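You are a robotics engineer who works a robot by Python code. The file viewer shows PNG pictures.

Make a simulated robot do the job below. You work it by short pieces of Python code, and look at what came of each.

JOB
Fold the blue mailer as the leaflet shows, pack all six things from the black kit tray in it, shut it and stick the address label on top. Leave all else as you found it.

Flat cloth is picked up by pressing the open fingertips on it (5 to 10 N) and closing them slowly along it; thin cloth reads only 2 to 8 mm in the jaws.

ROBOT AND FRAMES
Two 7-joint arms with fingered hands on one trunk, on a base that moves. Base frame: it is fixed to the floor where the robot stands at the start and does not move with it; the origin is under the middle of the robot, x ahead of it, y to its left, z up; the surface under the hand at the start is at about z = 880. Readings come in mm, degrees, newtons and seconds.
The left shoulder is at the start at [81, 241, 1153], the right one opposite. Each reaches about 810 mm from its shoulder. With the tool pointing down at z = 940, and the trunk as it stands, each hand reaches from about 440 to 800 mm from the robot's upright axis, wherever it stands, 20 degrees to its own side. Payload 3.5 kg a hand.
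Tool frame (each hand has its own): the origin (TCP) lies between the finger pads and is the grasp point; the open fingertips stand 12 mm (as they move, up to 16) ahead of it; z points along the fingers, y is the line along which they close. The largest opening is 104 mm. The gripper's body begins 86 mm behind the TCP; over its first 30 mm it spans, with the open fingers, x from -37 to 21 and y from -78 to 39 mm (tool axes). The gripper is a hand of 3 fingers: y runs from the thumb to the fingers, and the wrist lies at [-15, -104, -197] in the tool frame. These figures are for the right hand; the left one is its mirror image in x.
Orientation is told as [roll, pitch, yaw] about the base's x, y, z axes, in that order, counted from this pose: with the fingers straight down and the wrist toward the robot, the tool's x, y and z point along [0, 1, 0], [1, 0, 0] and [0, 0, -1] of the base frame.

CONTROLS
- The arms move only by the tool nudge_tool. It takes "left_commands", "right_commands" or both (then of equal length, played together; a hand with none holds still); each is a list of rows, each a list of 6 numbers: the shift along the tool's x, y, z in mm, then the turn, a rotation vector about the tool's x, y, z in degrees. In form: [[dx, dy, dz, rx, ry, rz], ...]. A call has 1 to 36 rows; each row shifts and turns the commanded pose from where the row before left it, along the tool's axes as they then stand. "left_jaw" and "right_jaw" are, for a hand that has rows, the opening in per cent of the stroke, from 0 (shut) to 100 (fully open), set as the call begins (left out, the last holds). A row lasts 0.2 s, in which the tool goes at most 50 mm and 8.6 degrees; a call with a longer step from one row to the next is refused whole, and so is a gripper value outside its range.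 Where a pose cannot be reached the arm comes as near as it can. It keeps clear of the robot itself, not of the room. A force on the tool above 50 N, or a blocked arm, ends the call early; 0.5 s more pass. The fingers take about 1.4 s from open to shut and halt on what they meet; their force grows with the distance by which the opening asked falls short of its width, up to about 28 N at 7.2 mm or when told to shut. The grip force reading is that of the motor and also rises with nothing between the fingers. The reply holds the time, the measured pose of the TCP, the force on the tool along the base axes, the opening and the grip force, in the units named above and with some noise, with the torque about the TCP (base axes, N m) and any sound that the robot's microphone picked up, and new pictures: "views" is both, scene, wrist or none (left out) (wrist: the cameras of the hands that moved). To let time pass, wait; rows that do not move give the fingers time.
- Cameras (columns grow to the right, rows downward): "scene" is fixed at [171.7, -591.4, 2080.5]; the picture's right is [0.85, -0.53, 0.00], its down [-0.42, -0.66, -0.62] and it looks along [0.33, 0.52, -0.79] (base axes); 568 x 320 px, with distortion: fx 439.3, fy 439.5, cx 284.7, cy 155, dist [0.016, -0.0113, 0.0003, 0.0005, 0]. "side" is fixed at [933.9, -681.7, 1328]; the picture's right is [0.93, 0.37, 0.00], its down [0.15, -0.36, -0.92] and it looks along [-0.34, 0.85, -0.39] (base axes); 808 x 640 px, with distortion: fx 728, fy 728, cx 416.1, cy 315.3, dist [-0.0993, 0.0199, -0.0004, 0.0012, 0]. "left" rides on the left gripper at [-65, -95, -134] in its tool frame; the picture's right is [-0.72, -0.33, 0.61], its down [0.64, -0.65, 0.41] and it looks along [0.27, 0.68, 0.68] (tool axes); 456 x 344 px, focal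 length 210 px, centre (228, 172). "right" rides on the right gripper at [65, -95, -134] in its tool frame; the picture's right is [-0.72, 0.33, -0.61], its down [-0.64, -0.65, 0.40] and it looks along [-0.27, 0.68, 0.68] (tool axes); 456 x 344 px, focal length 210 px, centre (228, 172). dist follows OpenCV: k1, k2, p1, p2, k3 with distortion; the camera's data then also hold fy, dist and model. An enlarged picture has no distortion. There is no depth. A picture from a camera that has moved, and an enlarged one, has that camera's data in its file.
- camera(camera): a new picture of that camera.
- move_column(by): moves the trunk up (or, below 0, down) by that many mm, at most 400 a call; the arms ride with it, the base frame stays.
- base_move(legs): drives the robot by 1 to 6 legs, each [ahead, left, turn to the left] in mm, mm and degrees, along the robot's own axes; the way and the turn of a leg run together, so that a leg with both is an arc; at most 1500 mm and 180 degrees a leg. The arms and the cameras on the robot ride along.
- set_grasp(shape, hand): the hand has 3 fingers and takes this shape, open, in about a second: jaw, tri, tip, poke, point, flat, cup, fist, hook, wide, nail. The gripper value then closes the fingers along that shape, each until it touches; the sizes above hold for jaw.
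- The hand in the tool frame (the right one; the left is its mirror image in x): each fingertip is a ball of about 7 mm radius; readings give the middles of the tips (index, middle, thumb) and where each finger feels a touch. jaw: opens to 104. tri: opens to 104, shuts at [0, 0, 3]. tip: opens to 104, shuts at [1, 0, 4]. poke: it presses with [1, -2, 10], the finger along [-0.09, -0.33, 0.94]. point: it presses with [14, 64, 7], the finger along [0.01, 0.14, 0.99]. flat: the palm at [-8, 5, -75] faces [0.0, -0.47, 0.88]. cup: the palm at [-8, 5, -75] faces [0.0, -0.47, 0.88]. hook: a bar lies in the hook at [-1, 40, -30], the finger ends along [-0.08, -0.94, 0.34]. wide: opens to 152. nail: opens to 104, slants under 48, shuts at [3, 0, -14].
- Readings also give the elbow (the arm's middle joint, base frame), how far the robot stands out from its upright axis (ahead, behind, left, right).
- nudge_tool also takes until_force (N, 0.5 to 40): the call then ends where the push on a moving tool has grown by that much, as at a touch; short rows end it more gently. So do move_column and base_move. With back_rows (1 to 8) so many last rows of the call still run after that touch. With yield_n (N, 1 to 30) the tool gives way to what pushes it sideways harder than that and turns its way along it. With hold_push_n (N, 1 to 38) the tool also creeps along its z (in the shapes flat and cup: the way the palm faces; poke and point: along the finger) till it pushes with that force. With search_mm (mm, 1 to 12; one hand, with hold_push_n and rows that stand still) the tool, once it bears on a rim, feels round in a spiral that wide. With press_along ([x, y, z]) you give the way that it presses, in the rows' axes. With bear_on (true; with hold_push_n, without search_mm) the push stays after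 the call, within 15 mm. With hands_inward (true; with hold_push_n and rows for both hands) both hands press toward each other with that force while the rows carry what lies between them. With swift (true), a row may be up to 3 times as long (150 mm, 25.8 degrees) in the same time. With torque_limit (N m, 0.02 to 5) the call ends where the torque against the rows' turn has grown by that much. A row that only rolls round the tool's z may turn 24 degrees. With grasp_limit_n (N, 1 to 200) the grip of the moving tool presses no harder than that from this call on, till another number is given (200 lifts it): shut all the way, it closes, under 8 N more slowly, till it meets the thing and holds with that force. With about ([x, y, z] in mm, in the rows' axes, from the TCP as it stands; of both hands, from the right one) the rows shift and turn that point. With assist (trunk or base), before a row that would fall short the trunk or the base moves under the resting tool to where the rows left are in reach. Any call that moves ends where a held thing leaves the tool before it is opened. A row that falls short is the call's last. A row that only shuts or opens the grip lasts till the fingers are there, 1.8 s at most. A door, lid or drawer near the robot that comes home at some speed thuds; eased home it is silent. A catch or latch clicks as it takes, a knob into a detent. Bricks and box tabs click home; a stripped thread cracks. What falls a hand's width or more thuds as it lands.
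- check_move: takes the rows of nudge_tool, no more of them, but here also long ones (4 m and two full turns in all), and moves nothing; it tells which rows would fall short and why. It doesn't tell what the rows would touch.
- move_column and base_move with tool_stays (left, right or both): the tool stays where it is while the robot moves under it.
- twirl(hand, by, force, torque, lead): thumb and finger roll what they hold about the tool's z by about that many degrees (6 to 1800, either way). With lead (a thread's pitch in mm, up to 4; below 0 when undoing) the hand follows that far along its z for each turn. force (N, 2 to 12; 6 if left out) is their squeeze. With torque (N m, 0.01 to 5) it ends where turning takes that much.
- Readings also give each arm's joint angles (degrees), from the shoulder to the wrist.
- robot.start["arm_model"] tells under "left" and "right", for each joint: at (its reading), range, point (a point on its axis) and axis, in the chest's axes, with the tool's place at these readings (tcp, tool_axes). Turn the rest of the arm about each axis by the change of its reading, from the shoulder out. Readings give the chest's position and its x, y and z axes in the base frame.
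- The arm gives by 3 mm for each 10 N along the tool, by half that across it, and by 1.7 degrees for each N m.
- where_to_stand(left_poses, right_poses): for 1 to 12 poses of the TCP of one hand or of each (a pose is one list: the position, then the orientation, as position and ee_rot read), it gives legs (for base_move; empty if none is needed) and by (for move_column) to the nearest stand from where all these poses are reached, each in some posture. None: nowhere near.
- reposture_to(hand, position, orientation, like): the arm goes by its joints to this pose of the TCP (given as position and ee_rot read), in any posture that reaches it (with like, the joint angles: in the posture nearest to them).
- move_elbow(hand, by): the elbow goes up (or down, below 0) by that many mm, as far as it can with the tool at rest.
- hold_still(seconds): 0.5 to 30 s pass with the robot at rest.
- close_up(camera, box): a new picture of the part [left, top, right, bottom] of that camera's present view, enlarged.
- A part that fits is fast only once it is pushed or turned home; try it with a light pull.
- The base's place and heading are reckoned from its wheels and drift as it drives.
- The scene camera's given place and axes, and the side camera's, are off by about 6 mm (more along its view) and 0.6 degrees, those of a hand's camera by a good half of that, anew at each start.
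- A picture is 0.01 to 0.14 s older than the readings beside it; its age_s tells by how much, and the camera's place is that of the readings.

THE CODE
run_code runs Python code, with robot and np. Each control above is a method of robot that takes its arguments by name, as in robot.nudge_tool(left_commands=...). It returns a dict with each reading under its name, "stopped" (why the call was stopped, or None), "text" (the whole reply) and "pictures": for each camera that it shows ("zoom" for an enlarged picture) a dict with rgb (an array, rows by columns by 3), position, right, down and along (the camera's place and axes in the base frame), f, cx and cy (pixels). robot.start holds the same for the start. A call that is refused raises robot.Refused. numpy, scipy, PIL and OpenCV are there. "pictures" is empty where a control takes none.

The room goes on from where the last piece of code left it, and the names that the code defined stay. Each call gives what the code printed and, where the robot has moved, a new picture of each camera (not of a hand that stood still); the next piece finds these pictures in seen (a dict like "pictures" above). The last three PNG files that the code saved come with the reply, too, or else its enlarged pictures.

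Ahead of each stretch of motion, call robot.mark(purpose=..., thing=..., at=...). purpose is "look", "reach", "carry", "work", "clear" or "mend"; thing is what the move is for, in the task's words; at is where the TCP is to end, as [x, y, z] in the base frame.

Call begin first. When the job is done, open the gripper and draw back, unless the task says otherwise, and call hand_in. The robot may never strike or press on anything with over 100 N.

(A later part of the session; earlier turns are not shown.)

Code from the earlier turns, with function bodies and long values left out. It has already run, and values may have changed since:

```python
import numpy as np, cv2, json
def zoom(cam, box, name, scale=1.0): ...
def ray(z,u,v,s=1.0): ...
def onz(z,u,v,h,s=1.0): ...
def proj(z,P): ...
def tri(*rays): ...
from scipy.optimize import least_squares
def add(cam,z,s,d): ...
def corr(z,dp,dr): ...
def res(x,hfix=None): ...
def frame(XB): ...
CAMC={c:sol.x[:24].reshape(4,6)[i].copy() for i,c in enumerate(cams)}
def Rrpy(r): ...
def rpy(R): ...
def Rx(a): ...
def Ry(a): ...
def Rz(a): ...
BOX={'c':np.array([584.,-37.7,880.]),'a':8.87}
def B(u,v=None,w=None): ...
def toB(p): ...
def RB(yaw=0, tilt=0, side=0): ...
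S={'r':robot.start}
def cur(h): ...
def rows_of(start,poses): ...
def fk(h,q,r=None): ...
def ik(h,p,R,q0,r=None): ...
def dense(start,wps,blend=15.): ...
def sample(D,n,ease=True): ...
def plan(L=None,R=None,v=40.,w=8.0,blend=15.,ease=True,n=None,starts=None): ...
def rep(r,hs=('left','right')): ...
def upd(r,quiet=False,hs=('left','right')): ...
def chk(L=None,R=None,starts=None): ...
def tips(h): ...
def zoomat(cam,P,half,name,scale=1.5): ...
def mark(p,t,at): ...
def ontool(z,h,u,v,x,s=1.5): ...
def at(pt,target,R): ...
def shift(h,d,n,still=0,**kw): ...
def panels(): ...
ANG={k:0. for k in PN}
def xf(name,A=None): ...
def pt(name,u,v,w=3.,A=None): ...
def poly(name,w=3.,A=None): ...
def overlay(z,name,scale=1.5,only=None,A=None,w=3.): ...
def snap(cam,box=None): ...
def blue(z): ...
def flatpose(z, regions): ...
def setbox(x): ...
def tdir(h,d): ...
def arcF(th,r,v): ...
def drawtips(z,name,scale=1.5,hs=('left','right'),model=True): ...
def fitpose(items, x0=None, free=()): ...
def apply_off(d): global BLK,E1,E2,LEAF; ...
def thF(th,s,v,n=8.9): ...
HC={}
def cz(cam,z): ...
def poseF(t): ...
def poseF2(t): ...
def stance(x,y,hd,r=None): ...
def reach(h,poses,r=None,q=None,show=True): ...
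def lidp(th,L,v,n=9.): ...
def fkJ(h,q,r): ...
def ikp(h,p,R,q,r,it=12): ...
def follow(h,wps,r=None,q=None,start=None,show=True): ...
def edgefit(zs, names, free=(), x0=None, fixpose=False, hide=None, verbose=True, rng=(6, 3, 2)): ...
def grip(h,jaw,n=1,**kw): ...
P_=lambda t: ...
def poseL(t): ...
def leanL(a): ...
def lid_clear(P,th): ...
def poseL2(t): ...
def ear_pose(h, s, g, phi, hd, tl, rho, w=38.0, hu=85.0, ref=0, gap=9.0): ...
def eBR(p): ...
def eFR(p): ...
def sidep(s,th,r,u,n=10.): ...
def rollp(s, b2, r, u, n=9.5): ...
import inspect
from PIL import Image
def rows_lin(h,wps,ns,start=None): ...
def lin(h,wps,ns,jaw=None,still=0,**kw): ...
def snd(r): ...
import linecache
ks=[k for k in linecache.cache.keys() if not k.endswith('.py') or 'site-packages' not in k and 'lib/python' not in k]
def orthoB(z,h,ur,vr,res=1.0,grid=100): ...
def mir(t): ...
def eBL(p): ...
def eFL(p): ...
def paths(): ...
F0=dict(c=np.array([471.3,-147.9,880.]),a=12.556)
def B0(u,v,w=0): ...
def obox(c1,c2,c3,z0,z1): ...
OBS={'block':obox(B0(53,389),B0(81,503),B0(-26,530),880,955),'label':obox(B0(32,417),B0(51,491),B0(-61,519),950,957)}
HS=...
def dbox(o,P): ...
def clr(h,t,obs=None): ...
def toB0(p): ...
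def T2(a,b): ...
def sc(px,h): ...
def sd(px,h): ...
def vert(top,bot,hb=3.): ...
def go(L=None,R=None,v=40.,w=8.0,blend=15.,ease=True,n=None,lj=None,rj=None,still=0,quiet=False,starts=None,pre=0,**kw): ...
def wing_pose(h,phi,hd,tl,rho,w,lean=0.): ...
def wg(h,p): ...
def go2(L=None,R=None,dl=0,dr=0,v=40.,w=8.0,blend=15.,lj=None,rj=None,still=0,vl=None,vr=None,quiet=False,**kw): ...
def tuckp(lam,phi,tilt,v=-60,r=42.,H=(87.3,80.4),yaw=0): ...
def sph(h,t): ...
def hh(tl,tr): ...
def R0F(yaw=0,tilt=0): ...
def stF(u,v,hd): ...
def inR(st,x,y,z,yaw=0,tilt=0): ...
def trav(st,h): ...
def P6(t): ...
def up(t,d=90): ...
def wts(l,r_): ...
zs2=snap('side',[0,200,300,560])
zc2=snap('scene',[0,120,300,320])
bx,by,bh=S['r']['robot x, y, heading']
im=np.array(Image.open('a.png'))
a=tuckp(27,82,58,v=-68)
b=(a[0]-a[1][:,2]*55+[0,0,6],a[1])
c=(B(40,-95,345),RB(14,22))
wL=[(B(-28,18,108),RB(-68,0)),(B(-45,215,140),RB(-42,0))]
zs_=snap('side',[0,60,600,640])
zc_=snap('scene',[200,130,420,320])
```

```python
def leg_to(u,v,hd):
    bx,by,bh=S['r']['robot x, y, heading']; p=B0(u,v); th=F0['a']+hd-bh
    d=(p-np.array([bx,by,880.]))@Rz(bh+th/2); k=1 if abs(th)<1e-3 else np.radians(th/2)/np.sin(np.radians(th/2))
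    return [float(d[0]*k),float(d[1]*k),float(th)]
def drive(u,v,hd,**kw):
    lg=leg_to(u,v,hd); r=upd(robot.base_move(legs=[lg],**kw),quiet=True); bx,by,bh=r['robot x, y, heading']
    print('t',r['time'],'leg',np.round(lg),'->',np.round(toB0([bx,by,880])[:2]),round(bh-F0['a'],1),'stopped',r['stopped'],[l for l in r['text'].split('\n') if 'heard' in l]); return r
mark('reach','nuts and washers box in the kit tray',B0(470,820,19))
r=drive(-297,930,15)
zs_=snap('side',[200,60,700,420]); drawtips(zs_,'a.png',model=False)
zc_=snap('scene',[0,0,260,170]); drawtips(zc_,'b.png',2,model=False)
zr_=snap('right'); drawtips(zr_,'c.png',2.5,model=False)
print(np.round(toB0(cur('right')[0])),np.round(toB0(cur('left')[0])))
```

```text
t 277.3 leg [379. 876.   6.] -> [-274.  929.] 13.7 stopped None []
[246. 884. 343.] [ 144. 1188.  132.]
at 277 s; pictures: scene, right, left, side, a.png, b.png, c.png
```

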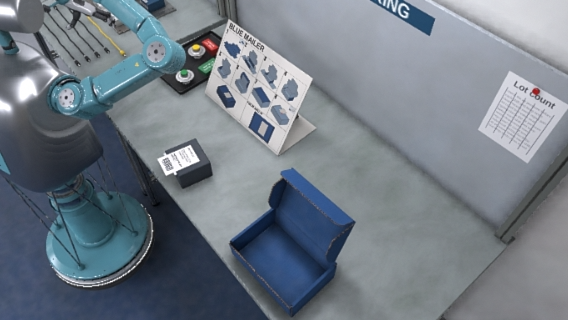

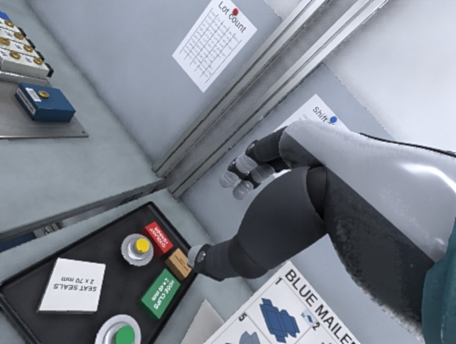

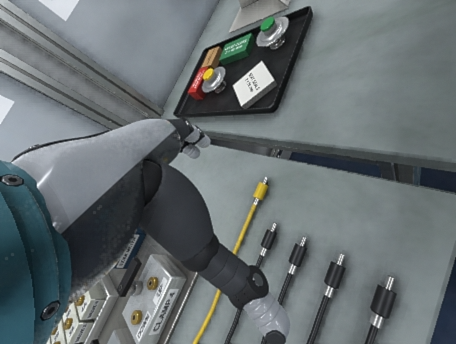

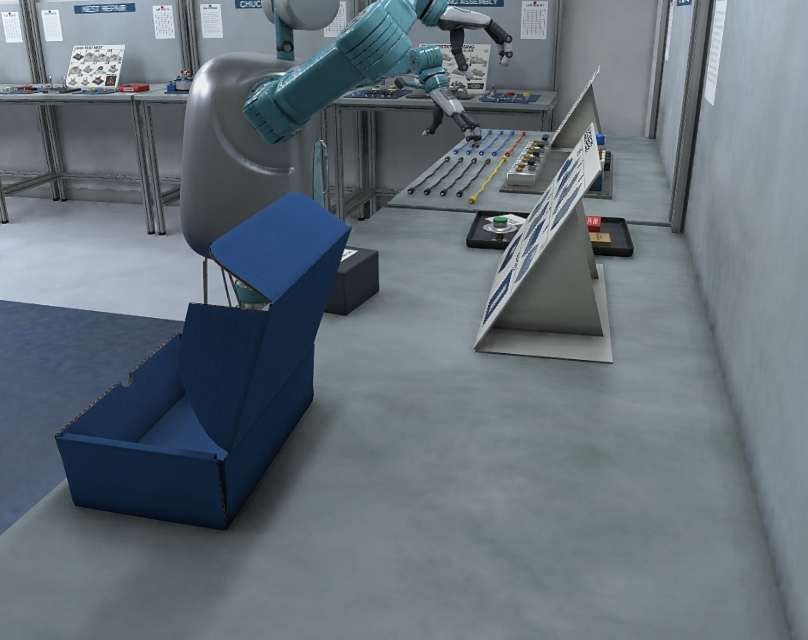

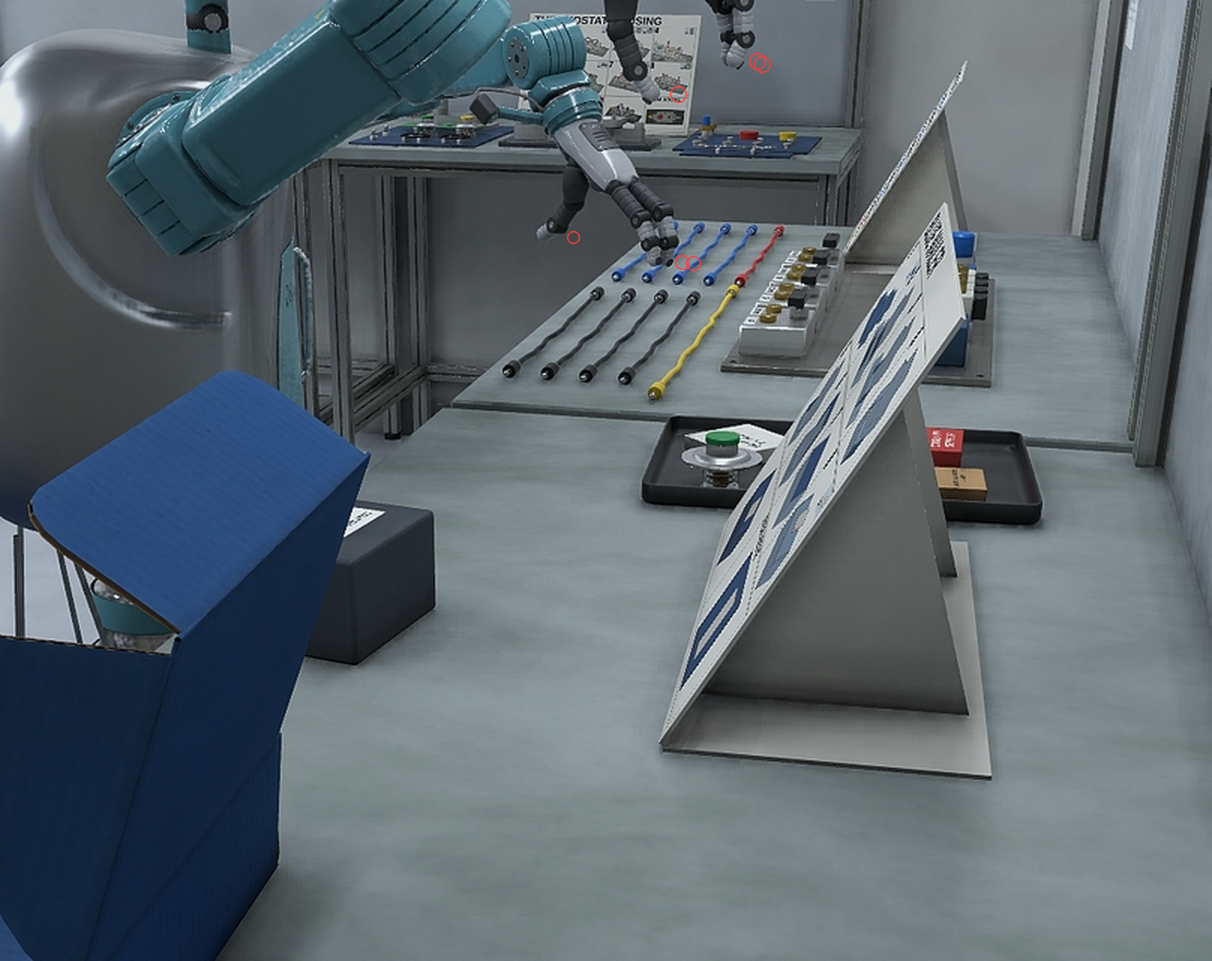

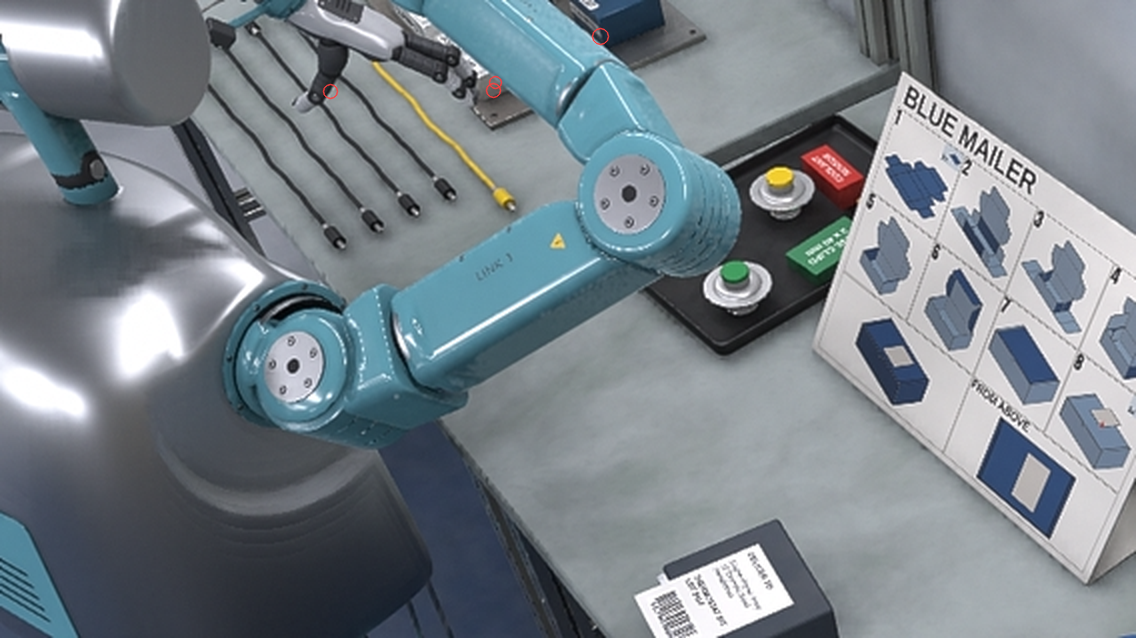

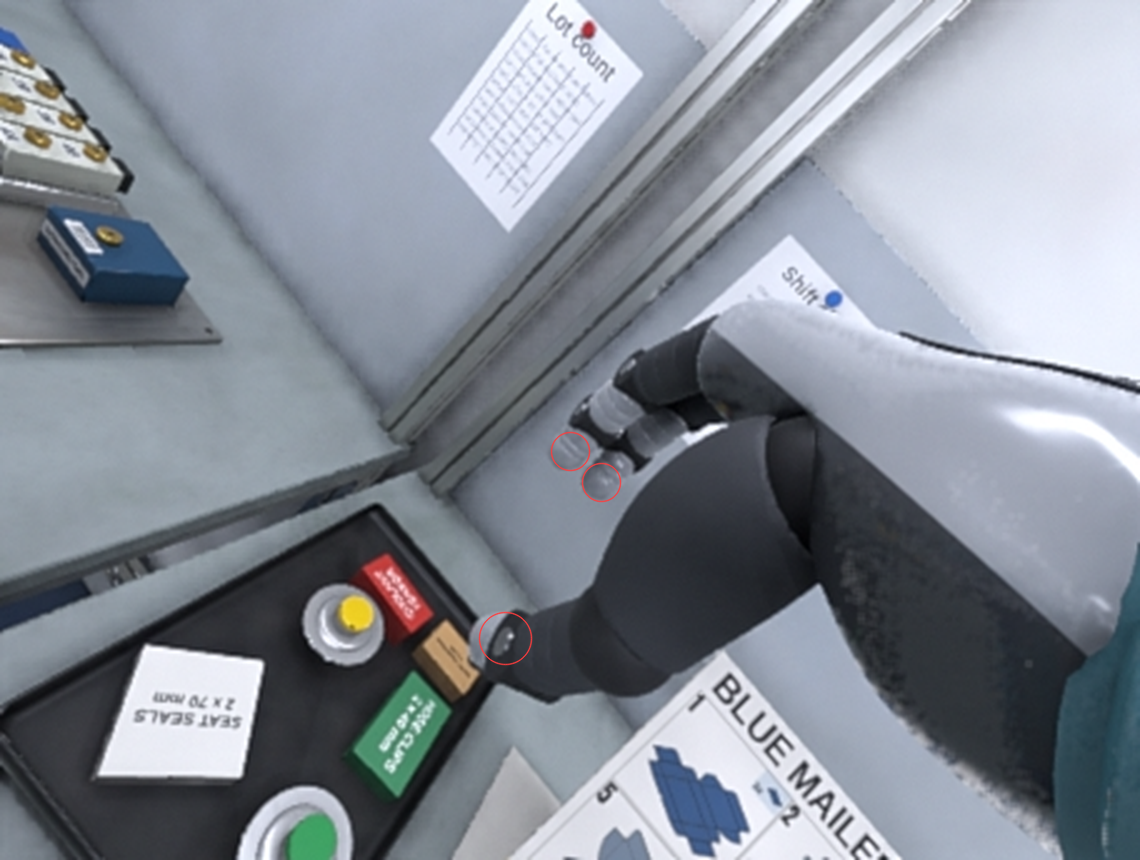

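```python
zr_=cz('right',zoom('right',[10,195,210,344],'a.png',2.5))
zl_=cz('left',zoom('left',[160,0,330,128],'b.png',2.5))
```

```text
at 277 s; pictures: a.png, b.png
```

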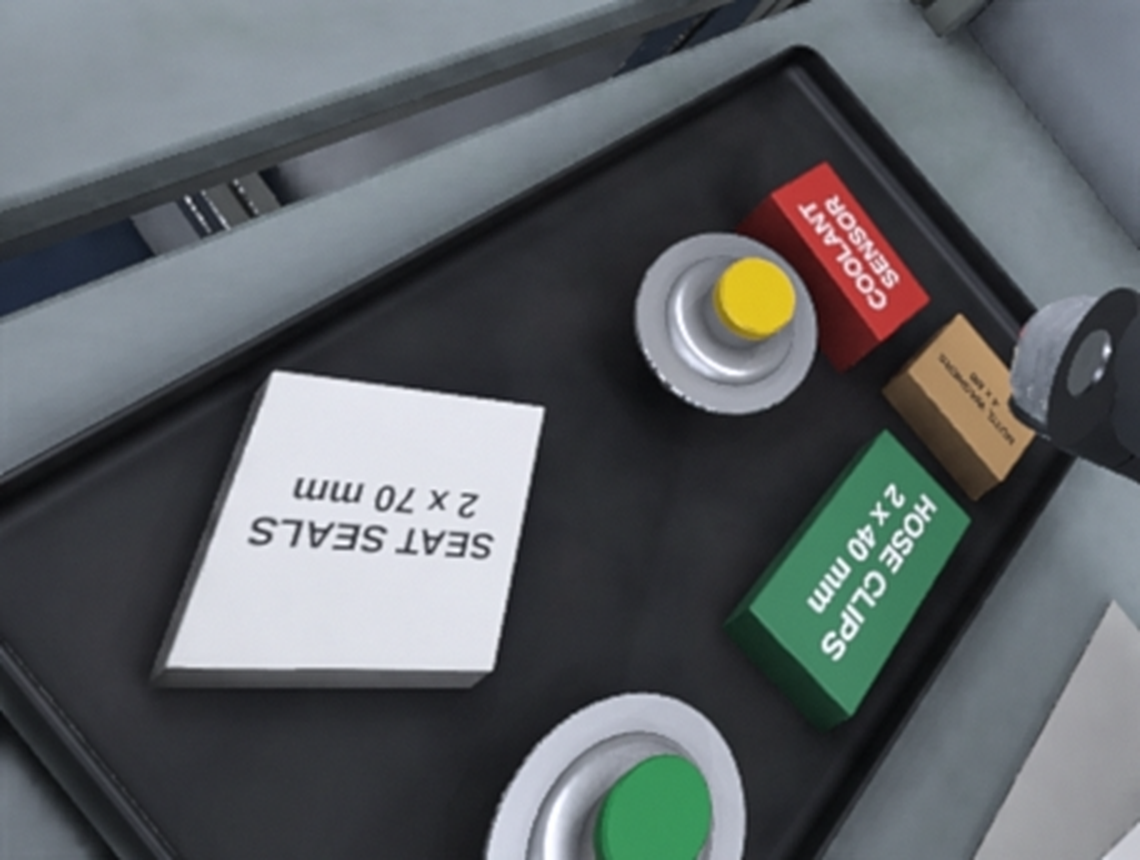

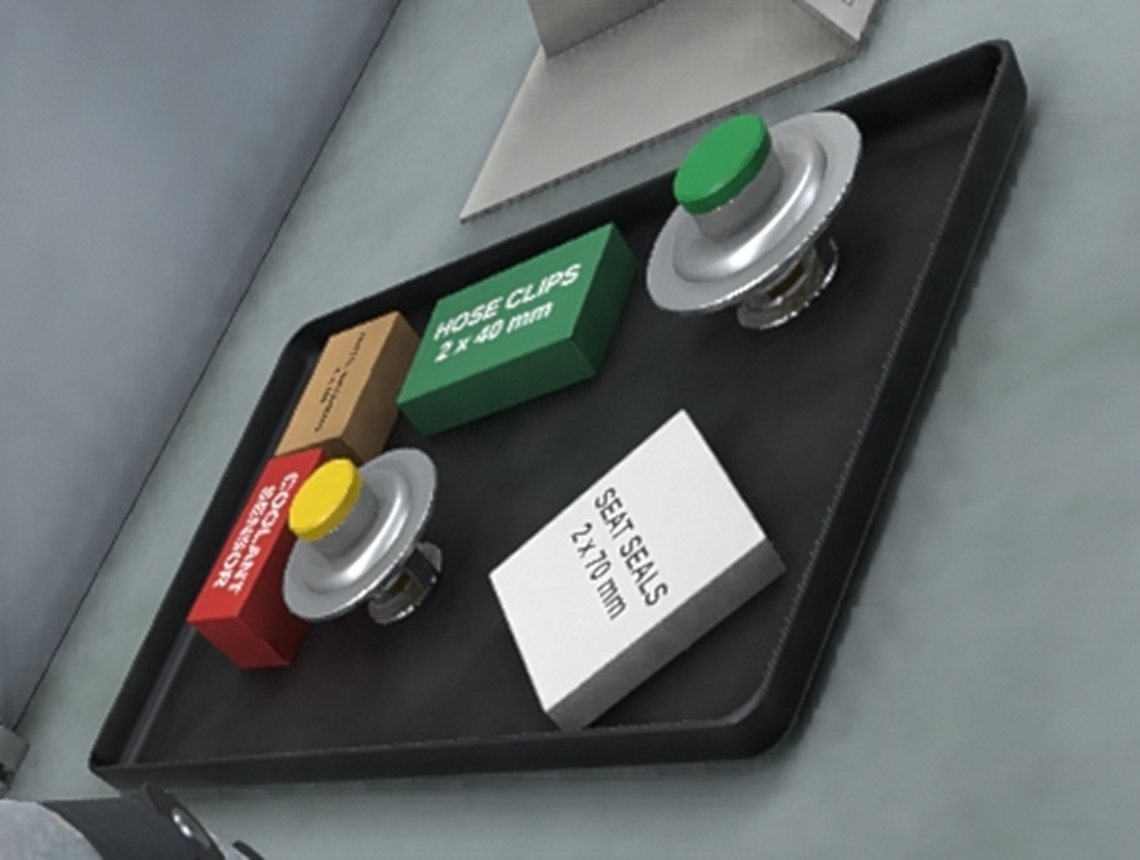

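```python
WP={'wA':(283.6,986,19.5),'wB':(334.1,928.7,19.5),'wC':(277.7,877.9,19.5),'wD':(227.6,935.8,19.5),'r0':(446.6,939.9,35.4),'r1':(479.4,936.7,35.4),'r2':(473,862.5,35.4),'r3':(440.7,865.3,35.4),'yc':(397.1,912.2,51),'gc':(268.4,821.9,51)}
def move_world(dx,dy,dth,piv):
    # the room as seen in the odometry frame has moved by this
    Rw=Rz(dth); piv=np.array([piv[0],piv[1],0.]); d=np.array([dx,dy,0.])
    f=lambda p: piv+Rw@(np.array(p,float)-piv)+d
    TW['t']=f(TW['t']); TW['a']+=dth
    F0['c']=f(F0['c']); F0['a']+=dth; BOX['c']=f(BOX['c']); BOX['a']+=dth
    for o in OBS.values(): o['c']=f(o['c']); o['a']+=dth
TW={'t':np.zeros(3),'a':0.}
def cz(cam,z):
    if cam in('scene','side'):
        z=corr(z,CAMC[cam][:3],CAMC[cam][3:]); Rw=Rz(TW['a'])
        z['position']=TW['t']+Rw@z['position']
        for k in('right','down','along'): z[k]=Rw@z[k]
        return z
    R_=cur(cam)[1]; return corr(z,R_@HC[cam][:3],R_@HC[cam][3:])
def res_mm(z,s,P,px): return ((proj(z,P)[0]+0.5)*s-0.5-px)/(z['f']*s)*((P-z['position'])@z['along'])
def fitworld(items,tipitems=(),apply=True,wth=1.0):
    # items: hand-camera views of room points (z,scale,point in odometry frame before the fit,px); tipitems: fixed-camera views of robot points
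    piv=np.mean([it[2] for it in list(items)+list(tipitems)],0)*[1,1,0]
    def f(x):
        Rw=Rz(x[2]); d=np.array([x[0],x[1],0]); r=[]
        for z,s,P,px in items: r+=list(res_mm(z,s,piv+Rw@(P-piv)+d,px))
        for z,s,P,px in tipitems: r+=list(res_mm(z,s,piv+Rw.T@(P-d-piv),px))
        return np.r_[r,wth*x[2]]
    o=least_squares(f,np.zeros(3)); print('drift',np.round(o.x,2),'res',np.round(o.fun,1))
    if apply: move_world(*o.x,piv)
    return o.x
pr={'wA':(273,372),'wB':(545,407),'wC':(493,670),'wD':(165,667),'r0':(771,194),'r1':(826,162),'r2':(929,298),'r3':(880,343),'yc':(757,296),'gc':(657,810),'g0':(742,603),'g1':(886,430),'g2':(971,520),'g3':(849,716),'b0':(909,367),'b1':(959,313),'b3':(1002,480)}
pl={'wA':(546,712),'wB':(489,576),'wC':(683,409),'wD':(766,537),'r1':(188,618),'r0':(236,618),'yc':(323,497),'gc':(718,160),'g0':(572,338),'g1':(397,402),'g2':(437,303),'g3':(612,223),'b3':(398,312),'b2':(328,338),'b0':(341,436)}
fitworld([(zr_,2.5,B0(*WP[k]),pr[k]) for k in pr if k in WP]+[(zl_,2.5,B0(*WP[k]),pl[k]) for k in pl if k in WP])
for k in pr:
    if k in pl:
        X,e=tri(ray(zr_,*pr[k],2.5),ray(zl_,*pl[k],2.5)); print(k,np.round(toB0(X),1),e,WP.get(k))
print('b1',toB0(onz(zr_,*pr['b1'],905,2.5)),'b2',toB0(onz(zl_,*pl['b2'],905,2.5)))
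print('base',np.round(toB0([*S['r']['robot x, y, heading'][:2],880])),S['r']['robot x, y, heading'][2]-F0['a'])
zs_=snap('side',[330,0,560,180]); drawtips(zs_,'a.png',model=False)
```

```text
drift [19.8  2.9 -1.9] res [-1.4 -2.2 -0.7 -1.4 -0.  -0.9 -1.  -1.8  0.7 -2.3  0.5 -1.7  0.8 -1.1  1.4 -3.3 -0.2 -3.  -0.9  1.   0.6 -0.9  1.3 -2.1  1.6 -2.5  0.9 -1.1  0.4
 -1.1  0.2 -2.5 -0.3 -0.9  2.  -2.  -1.9]
wA [285.8 984.6  16.6] [1.2, 1.2] (283.6, 986, 19.5)
wB [336.9 928.1  16.5] [1.3, 1.3] (334.1, 928.7, 19.5)
wC [279.7 877.7  17. ] [1.3, 1.3] (277.7, 877.9, 19.5)
wD [229.1 934.5  17.1] [1.1, 1.1] (227.6, 935.8, 19.5)
r0 [448.9 939.6  31.9] [1.5, 1.5] (446.6, 939.9, 35.4)
r1 [480.4 936.4  33.8] [1.2, 1.2] (479.4, 936.7, 35.4)
yc [398.5 910.5  48.4] [1.2, 1.2] (397.1, 912.2, 51)
gc [270.7 821.8  49.8] [0.6, 0.6] (268.4, 821.9, 51)
g0 [340.  836.3  21.9] [0.7, 0.7] None
g1 [426.  837.7  21.3] [1.5, 1.5] None
g2 [430.2 788.2  20.3] [2.1, 2.1] None
g3 [344.  784.9  21.5] [1.9, 1.9] None
b0 [452.7 847.6  22.4] [0.9, 0.9] None
b3 [451.8 787.4  22.3] [1.6, 1.6] None
b1 [488.9 847.1  25. ] b2 [493.7 789.5  25. ]
base [-294.  909.   -0.] 15.630204127651321
at 277 s; pictures: a.png
```

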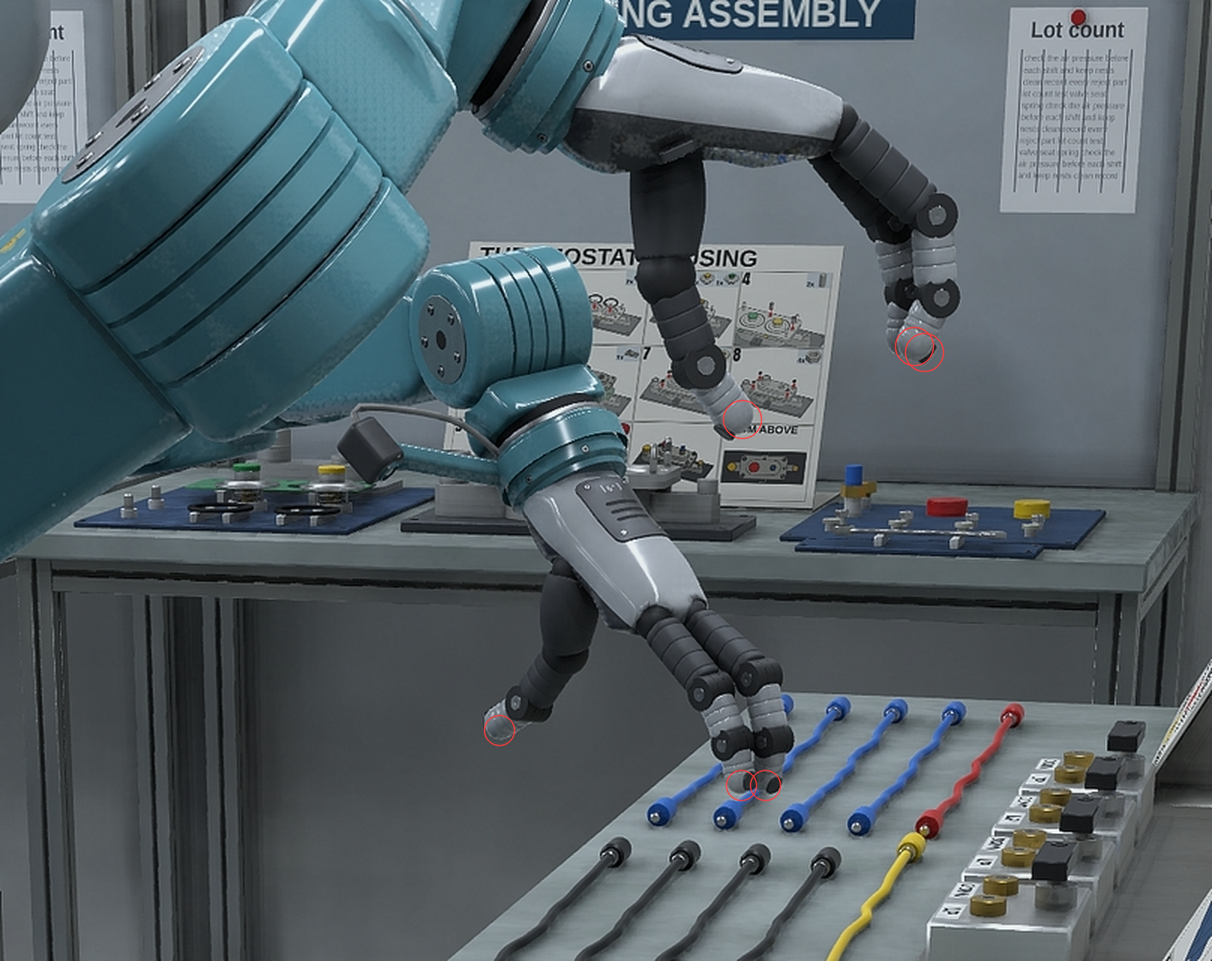

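```python
zA=snap('scene'); zB=snap('side')
TL,e1=tri(ray(zA,229,18.5),ray(zB,594,123)); TR,e2=tri(ray(zA,312.5,79),ray(zB,601,166))
print(np.round(toB0(TL)),e1,np.round(toB0(TR)),e2)
BLc=B0(281,720,3); BRc=B0(268,298,3)
LP=np.array([BLc+(BRc-BLc)*a+((TL+(TR-TL)*a)-(BLc+(BRc-BLc)*a))*b for a in np.linspace(0,1,22) for b in np.linspace(0,1,16)]); LP0=np.array([toB0(p) for p in LP])
def armclr(h,t,q,r=None):
    r=r or S['r']; q,e,pts=ikp(h,t[0],t[1],q,r); pts=np.array(pts)
    seg=np.concatenate([np.linspace(pts[1],pts[3],8),np.linspace(pts[3],pts[5],10)]); L_=F0['c']+LP0@Rz(F0['a']).T
    d1=np.linalg.norm(seg[:,None]-L_[None],axis=2).min()-55
    d2=(np.linalg.norm(sph(h,t)[:,None]-L_[None],axis=2).min(1)-HS[:,3]).min()
    return int(d1),int(d2)
G={'white':(B0(282.3,931.4,15),R0F(-48.3)),'brown':(B0(474,819.5,20),R0F(-0.7,0))}
wR=[up(G['brown'],80)]; wL=[up(G['white'],70)]
q,e=follow('right',wR+[G['brown']]); print(armclr('right',G['brown'],q),armclr('right',wR[0],q))
q,e=follow('left',wL+[G['white']]); print(hh(G['white'],G['brown']),hh(wL[0],wR[0]))
```

```text
[432. 715. 265.] [0.7, 0.7] [412. 289. 269.] [2.0, 2.0]
   right [105, 33, -95, 60, 67, -65, 50] err 0.0 margin 23 elbowB [133. 640. 292.]
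   right [97, 32, -96, 59, 62, -57, 54] err 0.0 margin 51 elbowB [134. 643. 254.]
(33, 44) (59, 55)
   left [99, -1, -86, 64, 87, -56, 1] err 0.0 margin 22 elbowB [ -11. 1211.  267.]
   left [92, -1, -89, 63, 82, -50, 1] err 0.0 margin 22 elbowB [ -14. 1208.  230.]
(59, (np.int64(3), np.int64(4))) (65, (np.int64(2), np.int64(4)))
at 277 s; pictures: none, as the robot has not moved
```

```python
import inspect
print(G.keys())
print(S['r']['text'])
print(F0,BOX)
z=snap('scene') if False else None
```

```text
dict_keys(['white', 'brown'])
time: 277.3
left_position: [353.3, 1042.6, 1012.2]
left_ee_rot: [0.4, 1.8, -26.5]
left_contact_force: [0.6, 0.3, -0.2]
left_moment: [0.0, 0.04, 0.02]
left_gripper_width: 151.9
left_grasp_force: 0.0
left_shape: wide
left_fingertips: [[-5.4, 83.5, -15.5], [11.4, 83.4, -13.3], [0.0, -83.1, -15.3]]
left_joint angles: [105.6, 56.4, -84.4, 119.6, 90.3, -62.9, 12.6]
left_elbow: [36.8, 1245.7, 1172.8]
right_position: [519.8, 768.1, 1222.6]
right_ee_rot: [0.0, -21.7, 29.0]
right_contact_force: [0.1, -0.4, 0.0]
right_moment: [-0.01, -0.01, 0.02]
right_gripper_width: 56.6
right_grasp_force: 0.1
right_shape: jaw
right_fingertips: [[5.8, 36.7, 4.2], [-11.8, 35.6, 4.9], [-0.2, -35.8, 2.8]]
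right_joint angles: [135.6, 48.4, -83.0, 122.5, 72.4, -87.1, 71.7]
right_elbow: [435.0, 414.2, 1284.9]
trunk travel left (down, up): [-248.0, 506.0]
robot x, y, heading: [2.0, 699.6, 26.3]
stands out: [546.0, 240.0, 539.0, 512.0]
chest position: [59.7, 726.7, 1153.2]
chest axes: [[0.8848, 0.433, -0.1723], [-0.4395, 0.8983, 0.0006], [0.155, 0.0752, 0.985]]
stops so far: 1, the hardest at 52 N
{'c': array([ 459.4, -139.7,  880. ]), 'a': np.float64(10.66979587234868)} {'c': array([ 451. , -139.7,  880. ]), 'a': np.float64(8.71379587234868)}
at 277 s; pictures: none, as the robot has not moved
```

```python
from PIL import Image
for c in ['scene','left','right']:
    r=robot.camera(camera=c); im=r['pictures'][c]['rgb']
    Image.fromarray(im).resize((im.shape[1]*2,im.shape[0]*2),Image.LANCZOS).save(f'now_{c}.png')
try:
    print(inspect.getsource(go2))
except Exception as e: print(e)
print(G, wR, wL)
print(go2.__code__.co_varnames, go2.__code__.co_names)
```

```text
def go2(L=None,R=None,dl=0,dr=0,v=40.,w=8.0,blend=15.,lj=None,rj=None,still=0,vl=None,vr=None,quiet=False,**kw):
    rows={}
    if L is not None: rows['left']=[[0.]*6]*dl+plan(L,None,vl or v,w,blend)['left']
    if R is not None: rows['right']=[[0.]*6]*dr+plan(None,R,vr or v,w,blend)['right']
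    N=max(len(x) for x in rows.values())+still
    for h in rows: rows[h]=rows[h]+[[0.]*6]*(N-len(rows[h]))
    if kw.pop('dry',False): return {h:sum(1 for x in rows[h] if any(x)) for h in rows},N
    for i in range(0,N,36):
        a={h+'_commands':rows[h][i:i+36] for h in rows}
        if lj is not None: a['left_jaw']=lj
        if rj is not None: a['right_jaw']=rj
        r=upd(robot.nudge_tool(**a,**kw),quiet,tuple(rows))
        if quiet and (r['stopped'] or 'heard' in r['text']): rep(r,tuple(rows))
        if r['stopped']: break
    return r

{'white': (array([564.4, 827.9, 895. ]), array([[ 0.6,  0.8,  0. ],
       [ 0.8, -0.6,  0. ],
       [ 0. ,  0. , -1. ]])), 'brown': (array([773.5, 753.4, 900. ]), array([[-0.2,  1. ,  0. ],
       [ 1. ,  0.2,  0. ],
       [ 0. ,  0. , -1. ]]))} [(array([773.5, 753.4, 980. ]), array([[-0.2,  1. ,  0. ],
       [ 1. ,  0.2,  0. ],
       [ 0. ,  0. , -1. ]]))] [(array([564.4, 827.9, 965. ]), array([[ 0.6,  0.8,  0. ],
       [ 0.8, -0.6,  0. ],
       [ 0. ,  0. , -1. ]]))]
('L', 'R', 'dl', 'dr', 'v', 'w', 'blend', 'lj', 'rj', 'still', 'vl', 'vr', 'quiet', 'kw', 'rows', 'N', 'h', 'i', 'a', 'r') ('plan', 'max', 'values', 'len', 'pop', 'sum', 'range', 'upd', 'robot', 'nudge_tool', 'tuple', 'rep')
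at 277 s; pictures: now_scene.png, now_left.png, now_right.png
```

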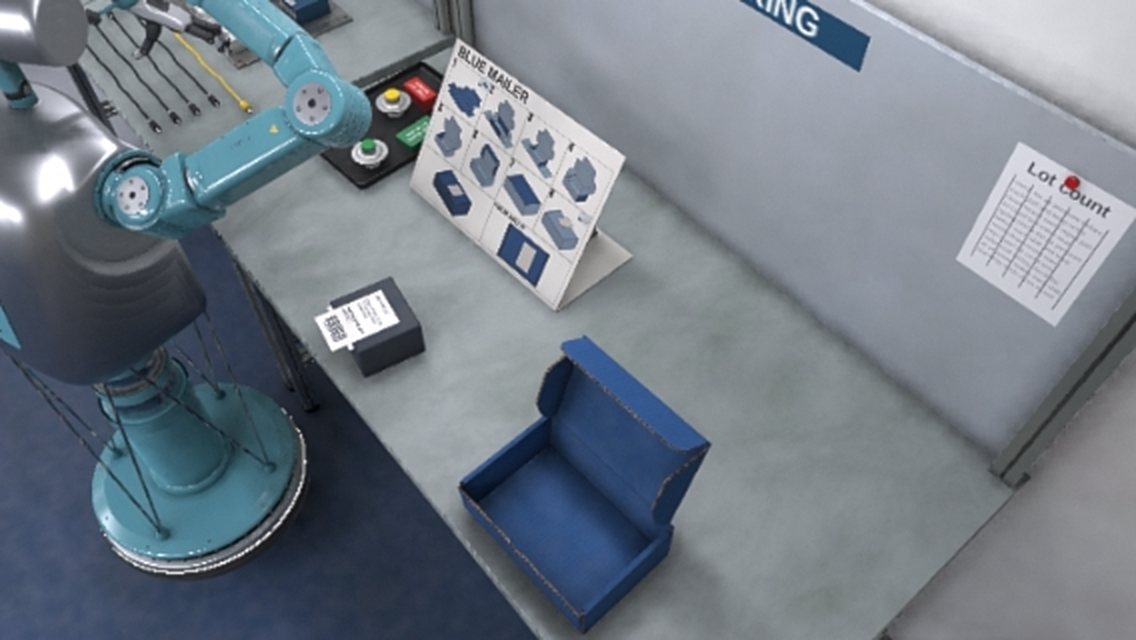

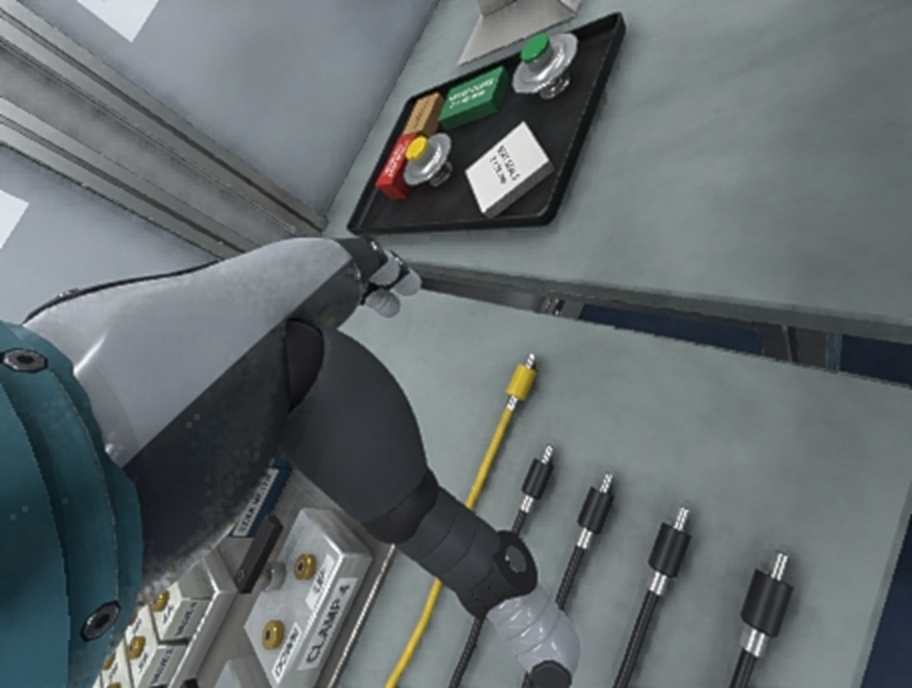

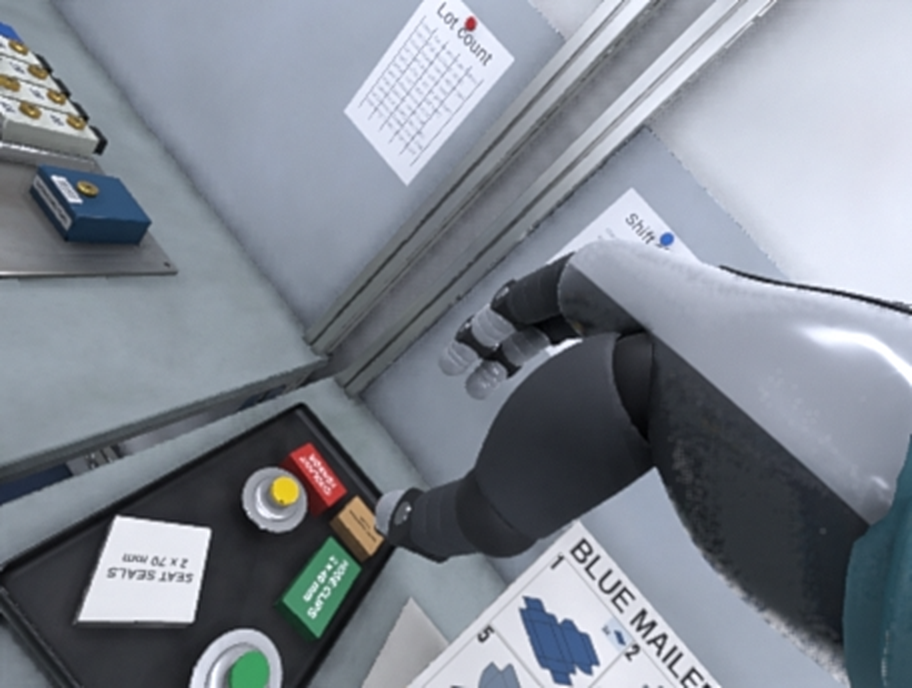

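```python
mark('reach','brown box and white box from the kit tray',G['brown'][0])
r=go2(L=wL,R=wR,v=40,lj=59,rj=49,still=0)
for h in ('left','right'): print(h,toB0(cur(h)[0]),S['r'][h+'_gripper_width'],S['r'][h+'_fingertips'])
```

```text
t 280.0 stopped: None
  left B [259.2 940.1  84.2] rpyB [  0.    0.  -46.3] F_B [-1.1  0.3 -0.8] w 92.0 g 0.2 q [99, -1, -86, 64, 87, -56, 1]
  right B [453.9 832.3 100.6] rpyB [ 0.  -0.1  1.2] F_B [ 0.3  1.  -1.3] w 50.5 g 0.0 q [105, 33, -95, 60, 68, -64, 50]
   | left joints allow a turn about the tool's z of: [30.0, -80.0]
   | right joints allow a turn about the tool's z of: [50.0, -50.0]
   | stops so far: 1, the hardest at 52 N
left [282.9 932.2  84.2] 92.0 [[-5.6, 51.7, 4.1], [11.3, 51.2, 3.7], [-0.2, -53.3, 3.4]]
right [473.8 817.9 100.6] 50.5 [[5.6, 32.8, 4.0], [-10.6, 32.4, 4.0], [0.2, -33.1, 3.5]]
at 280 s; pictures: scene, right, left, side
```

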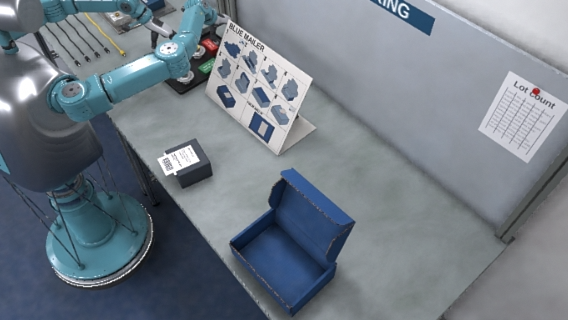

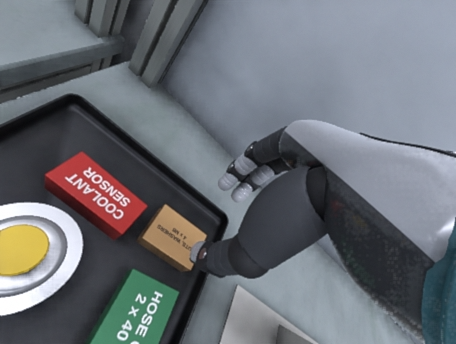

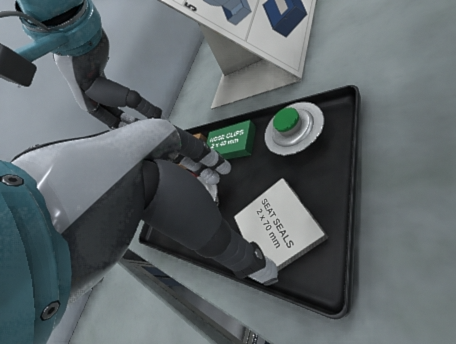

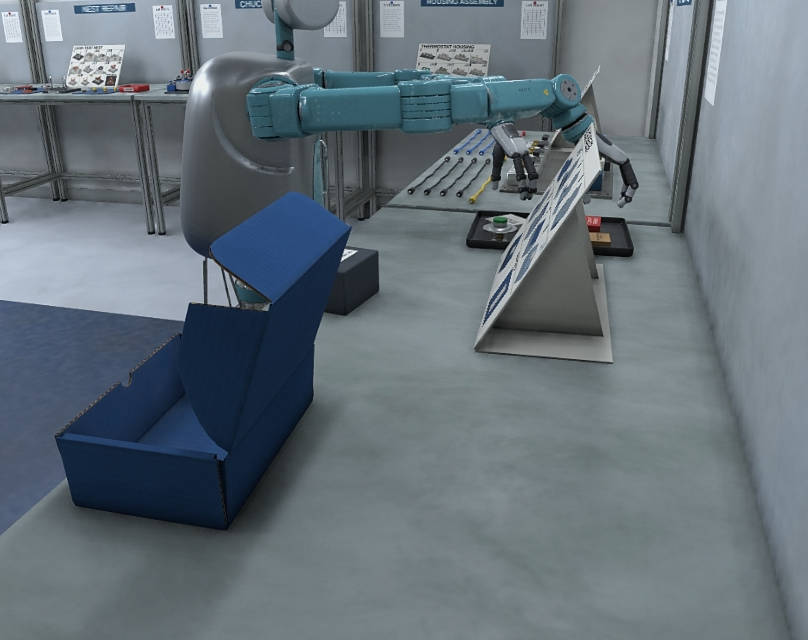

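```python
from PIL import ImageDraw
def boxc(c,su,sv,yaw,top):
    a=np.radians(yaw); e=np.array([np.cos(a),np.sin(a)]); f=np.array([-np.sin(a),np.cos(a)])
    return [B0(*(np.array(c)+i*su/2*e+j*sv/2*f),top) for i,j in((1,1),(1,-1),(-1,-1),(-1,1))]
def show(z,name,polys=(),pts=(),scale=2.5):
    im=Image.fromarray(z['rgb']); im=im.resize((int(im.width*scale),int(im.height*scale)),Image.LANCZOS); d=ImageDraw.Draw(im)
    f=lambda P:tuple((np.array(proj(z,P))+0.5)*scale-0.5)
    for p in polys:
        q=[f(P) for P in p]; d.line(q+[q[0]],fill=(255,0,255),width=1)
    for P in pts:
        x,y=f(P); d.ellipse([x-3,y-3,x+3,y+3],outline=(0,255,255))
    im.save(name)
def land(h,pose,w=None):
    p,R=pose; out=[]
    for t in S['r'][h+'_fingertips']:
        P=p+R@np.array(t)
        if w is not None: P=P.copy(); P[2]=880+w
        out.append(P)
    return out
IT_={'white':((282.3,931.4),76,76,-48.3,17),'brown':((472,817.5),40,60,-0.7,22.4),'green':((385,812),86,50,2,21.3),'red':((461,901),33,74,-4.7,33)}
pol=[boxc(*v) for v in IT_.values()]
zr=robot.close_up(camera='right',box=[30,130,270,320])['pictures']['zoom']; 
zl=robot.close_up(camera='left',box=[170,130,380,310])['pictures']['zoom']
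print(zr['rgb'].shape, zl['rgb'].shape)
show(zr,'a.png',pol,land('right',G['brown'],22),2)
show(zl,'b.png',pol,land('left',G['white'],17),2)
```

```text
(344, 456, 3) (344, 456, 3)
Traceback (most recent call last):
  File "code138", line 26, in <module>
    show(zr,'a.png',pol,land('right',G['brown'],22),2)
    ~~~~^^^^^^^^^^^^^^^^^^^^^^^^^^^^^^^^^^^^^^^^^^^^^^
  File "code138", line 10, in show
    q=[f(P) for P in p]; d.line(q+[q[0]],fill=(255,0,255),width=1)
                         ~~~~~~^^^^^^^^^^^^^^^^^^^^^^^^^^^^^^^^^^^
ValueError: incorrect coordinate type
at 280 s; pictures: 500_zoom.png, 501_zoom.png
```

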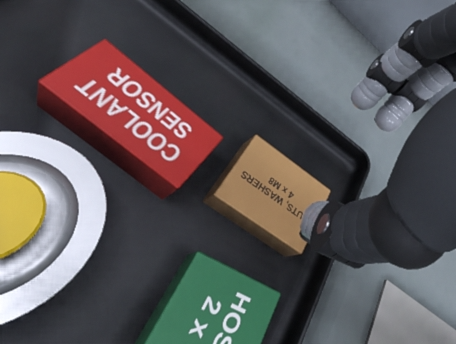

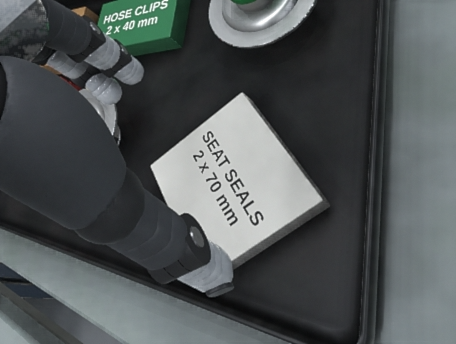

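```python
print(proj(zr,pol[0][0]))
def show(z,name,polys=(),pts=(),scale=2.5):
    im=Image.fromarray(z['rgb']); im=im.resize((int(im.width*scale),int(im.height*scale)),Image.LANCZOS); d=ImageDraw.Draw(im)
    f=lambda P:tuple(float(x) for x in (np.array(proj(z,P)).ravel()[:2]+0.5)*scale-0.5)
    for p in polys:
        q=[f(P) for P in p]; d.line(q+[q[0]],fill=(255,0,255),width=1)
    for P in pts:
        x,y=f(P); d.ellipse([x-3,y-3,x+3,y+3],outline=(0,255,255))
    im.save(name)
show(zr,'a.png',pol,land('right',G['brown'],22),2)
show(zl,'b.png',pol,land('left',G['white'],17),2)
```

```text
[[-273.1  398.5]]
at 280 s; pictures: a.png, b.png
```

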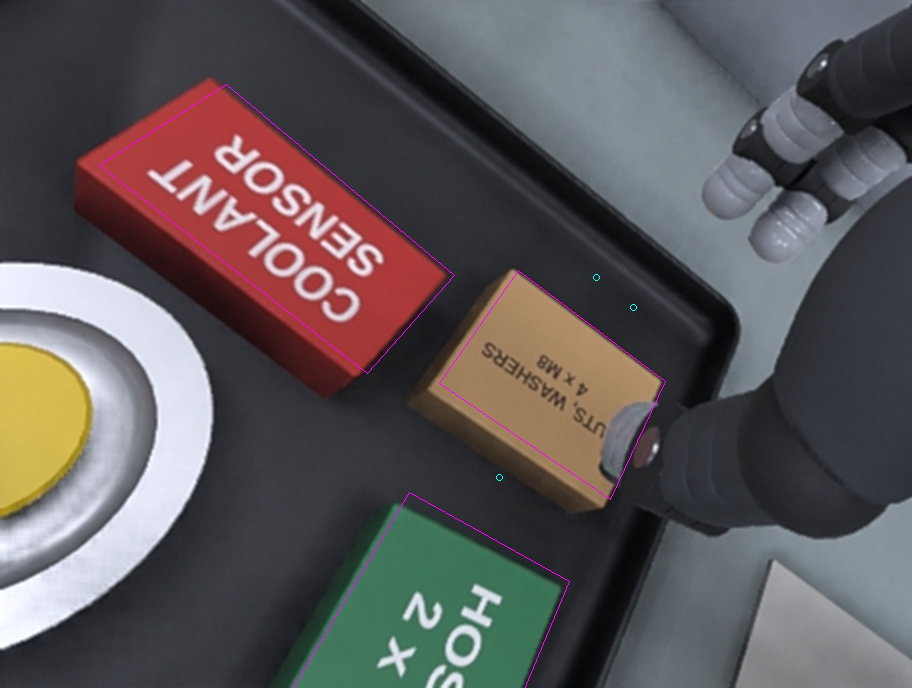

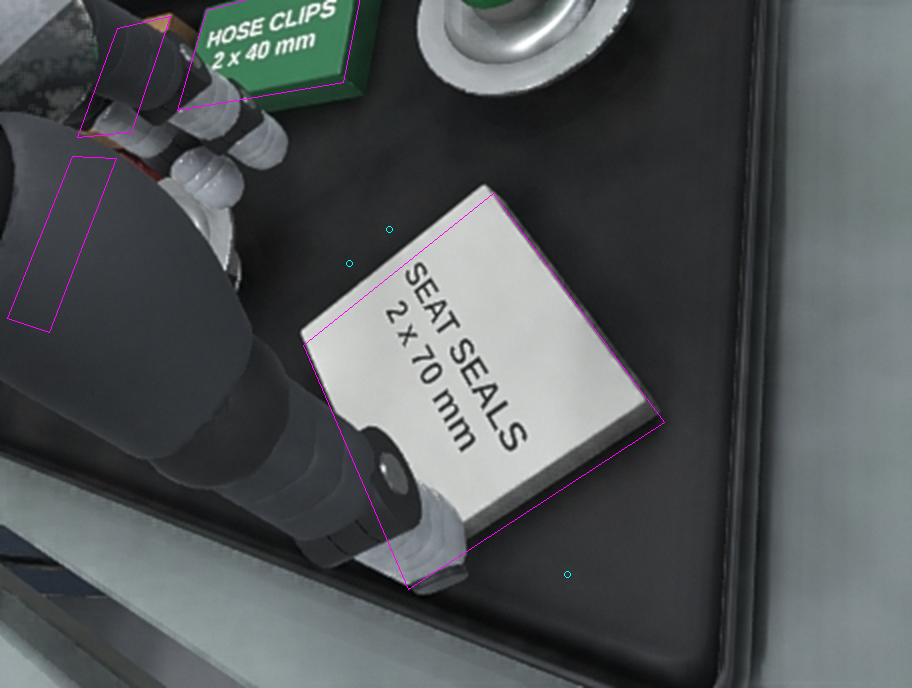

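```python
def cor(z,pxs,w,s=2): return np.array([toB0(onz(z,u,v,880+w,s)) for u,v in pxs])
W=cor(zl,[(487,185),(302,332),(645,399),(467,520)],17); print(W)
Bn=cor(zr,[(513,269),(664,383),(421,387),(596,500)],22.4); print(Bn)
Rd=cor(zr,[(211,78),(76,161),(352,376),(447,272)],33); print(Rd)
Gn=cor(zr,[(397,503),(563,590)],21.3); print(Gn)
print((W[1]+W[2])/2, np.degrees(np.arctan2(*(W[0]-W[2])[[1,0]])),np.linalg.norm(W[0]-W[2]),np.linalg.norm(W[0]-W[1]),np.degrees(np.arctan2(*(W[0]-W[1])[[1,0]])))
print((Bn[1]+Bn[2])/2)
print('green top via left', cor(zl,[(342,82),(240,99)],21.3))
```

```text
[[281.6 874.9  17. ]
 [337.5 924.3  17. ]
 [233.2 930.   17. ]
 [272.5 965.6  17. ]]
[[491.8 848.8  22.4]
 [490.9 787.4  22.4]
 [449.1 851.3  22.4]
 [449.4 791.9  22.4]]
[[479.5 939.8  33. ]
 [445.7 942.8  33. ]
 [439.2 868.   33. ]
 [474.  865.   33. ]]
[[423.8 839.7  21.3]
 [426.2 789.2  21.3]]
[285.4 927.1  17. ] -48.726473599733 73.32083530537464 74.59163112117142 -138.53082171015873
[470.  819.3  22.4]
green top via left [[341.6 835.3  21.3]
 [391.2 836.9  21.3]]
at 280 s; pictures: none, as the robot has not moved
```

```python
G['white']=(B0(284.7,928.0,15.5),R0F(-48.6)); G['brown']=(B0(471.5,821.5,18),R0F(-0.5))
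mark('reach','brown box and white box from the kit tray',G['brown'][0])
r=go2(L=[up(G['white'],18)],R=[up(G['brown'],20)],v=30)
r=go2(L=[G['white']],R=[G['brown']],v=5,until_force=4)
for h in ('left','right'): print(h,toB0(cur(h)[0]))
```

```text
t 281.8 stopped: None
  left B [262.6 937.1  34.7] rpyB [ -0.1  -0.1 -46.7] F_B [ 0.4 -0.5 -0.5] w 92.1 g 0.1 q [94, -2, -88, 61, 84, -52, -1]
  right B [452.  837.1  37. ] rpyB [ 0.  -0.2  1.2] F_B [-0.7  0.7 -0.2] w 50.5 g 0.1 q [100, 32, -98, 60, 65, -58, 55]
   | left joints allow a turn about the tool's z of: [30.0, -80.0]
   | right joints allow a turn about the tool's z of: [50.0, -50.0]
   | stops so far: 1, the hardest at 52 N
t 283.4 stopped: None
  left B [261.  933.9  16.1] rpyB [ -0.2  -0.1 -46.9] F_B [-0.1 -0.3  0.1] w 92.1 g 0.0 q [92, -2, -90, 61, 84, -50, -1]
  right B [450.8 834.6  19.4] rpyB [-0.3  0.2  1.8] F_B [ 0.3 -0.9  0. ] w 50.5 g 0.1 q [98, 32, -99, 59, 64, -56, 54]
   | left joints allow a turn about the tool's z of: [30.0, -80.0]
   | right joints allow a turn about the tool's z of: [50.0, -50.0]
   | stops so far: 1, the hardest at 52 N
left [284.5 926.   16.1]
right [470.8 820.3  19.4]
at 283 s; pictures: scene, right, left, side
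```

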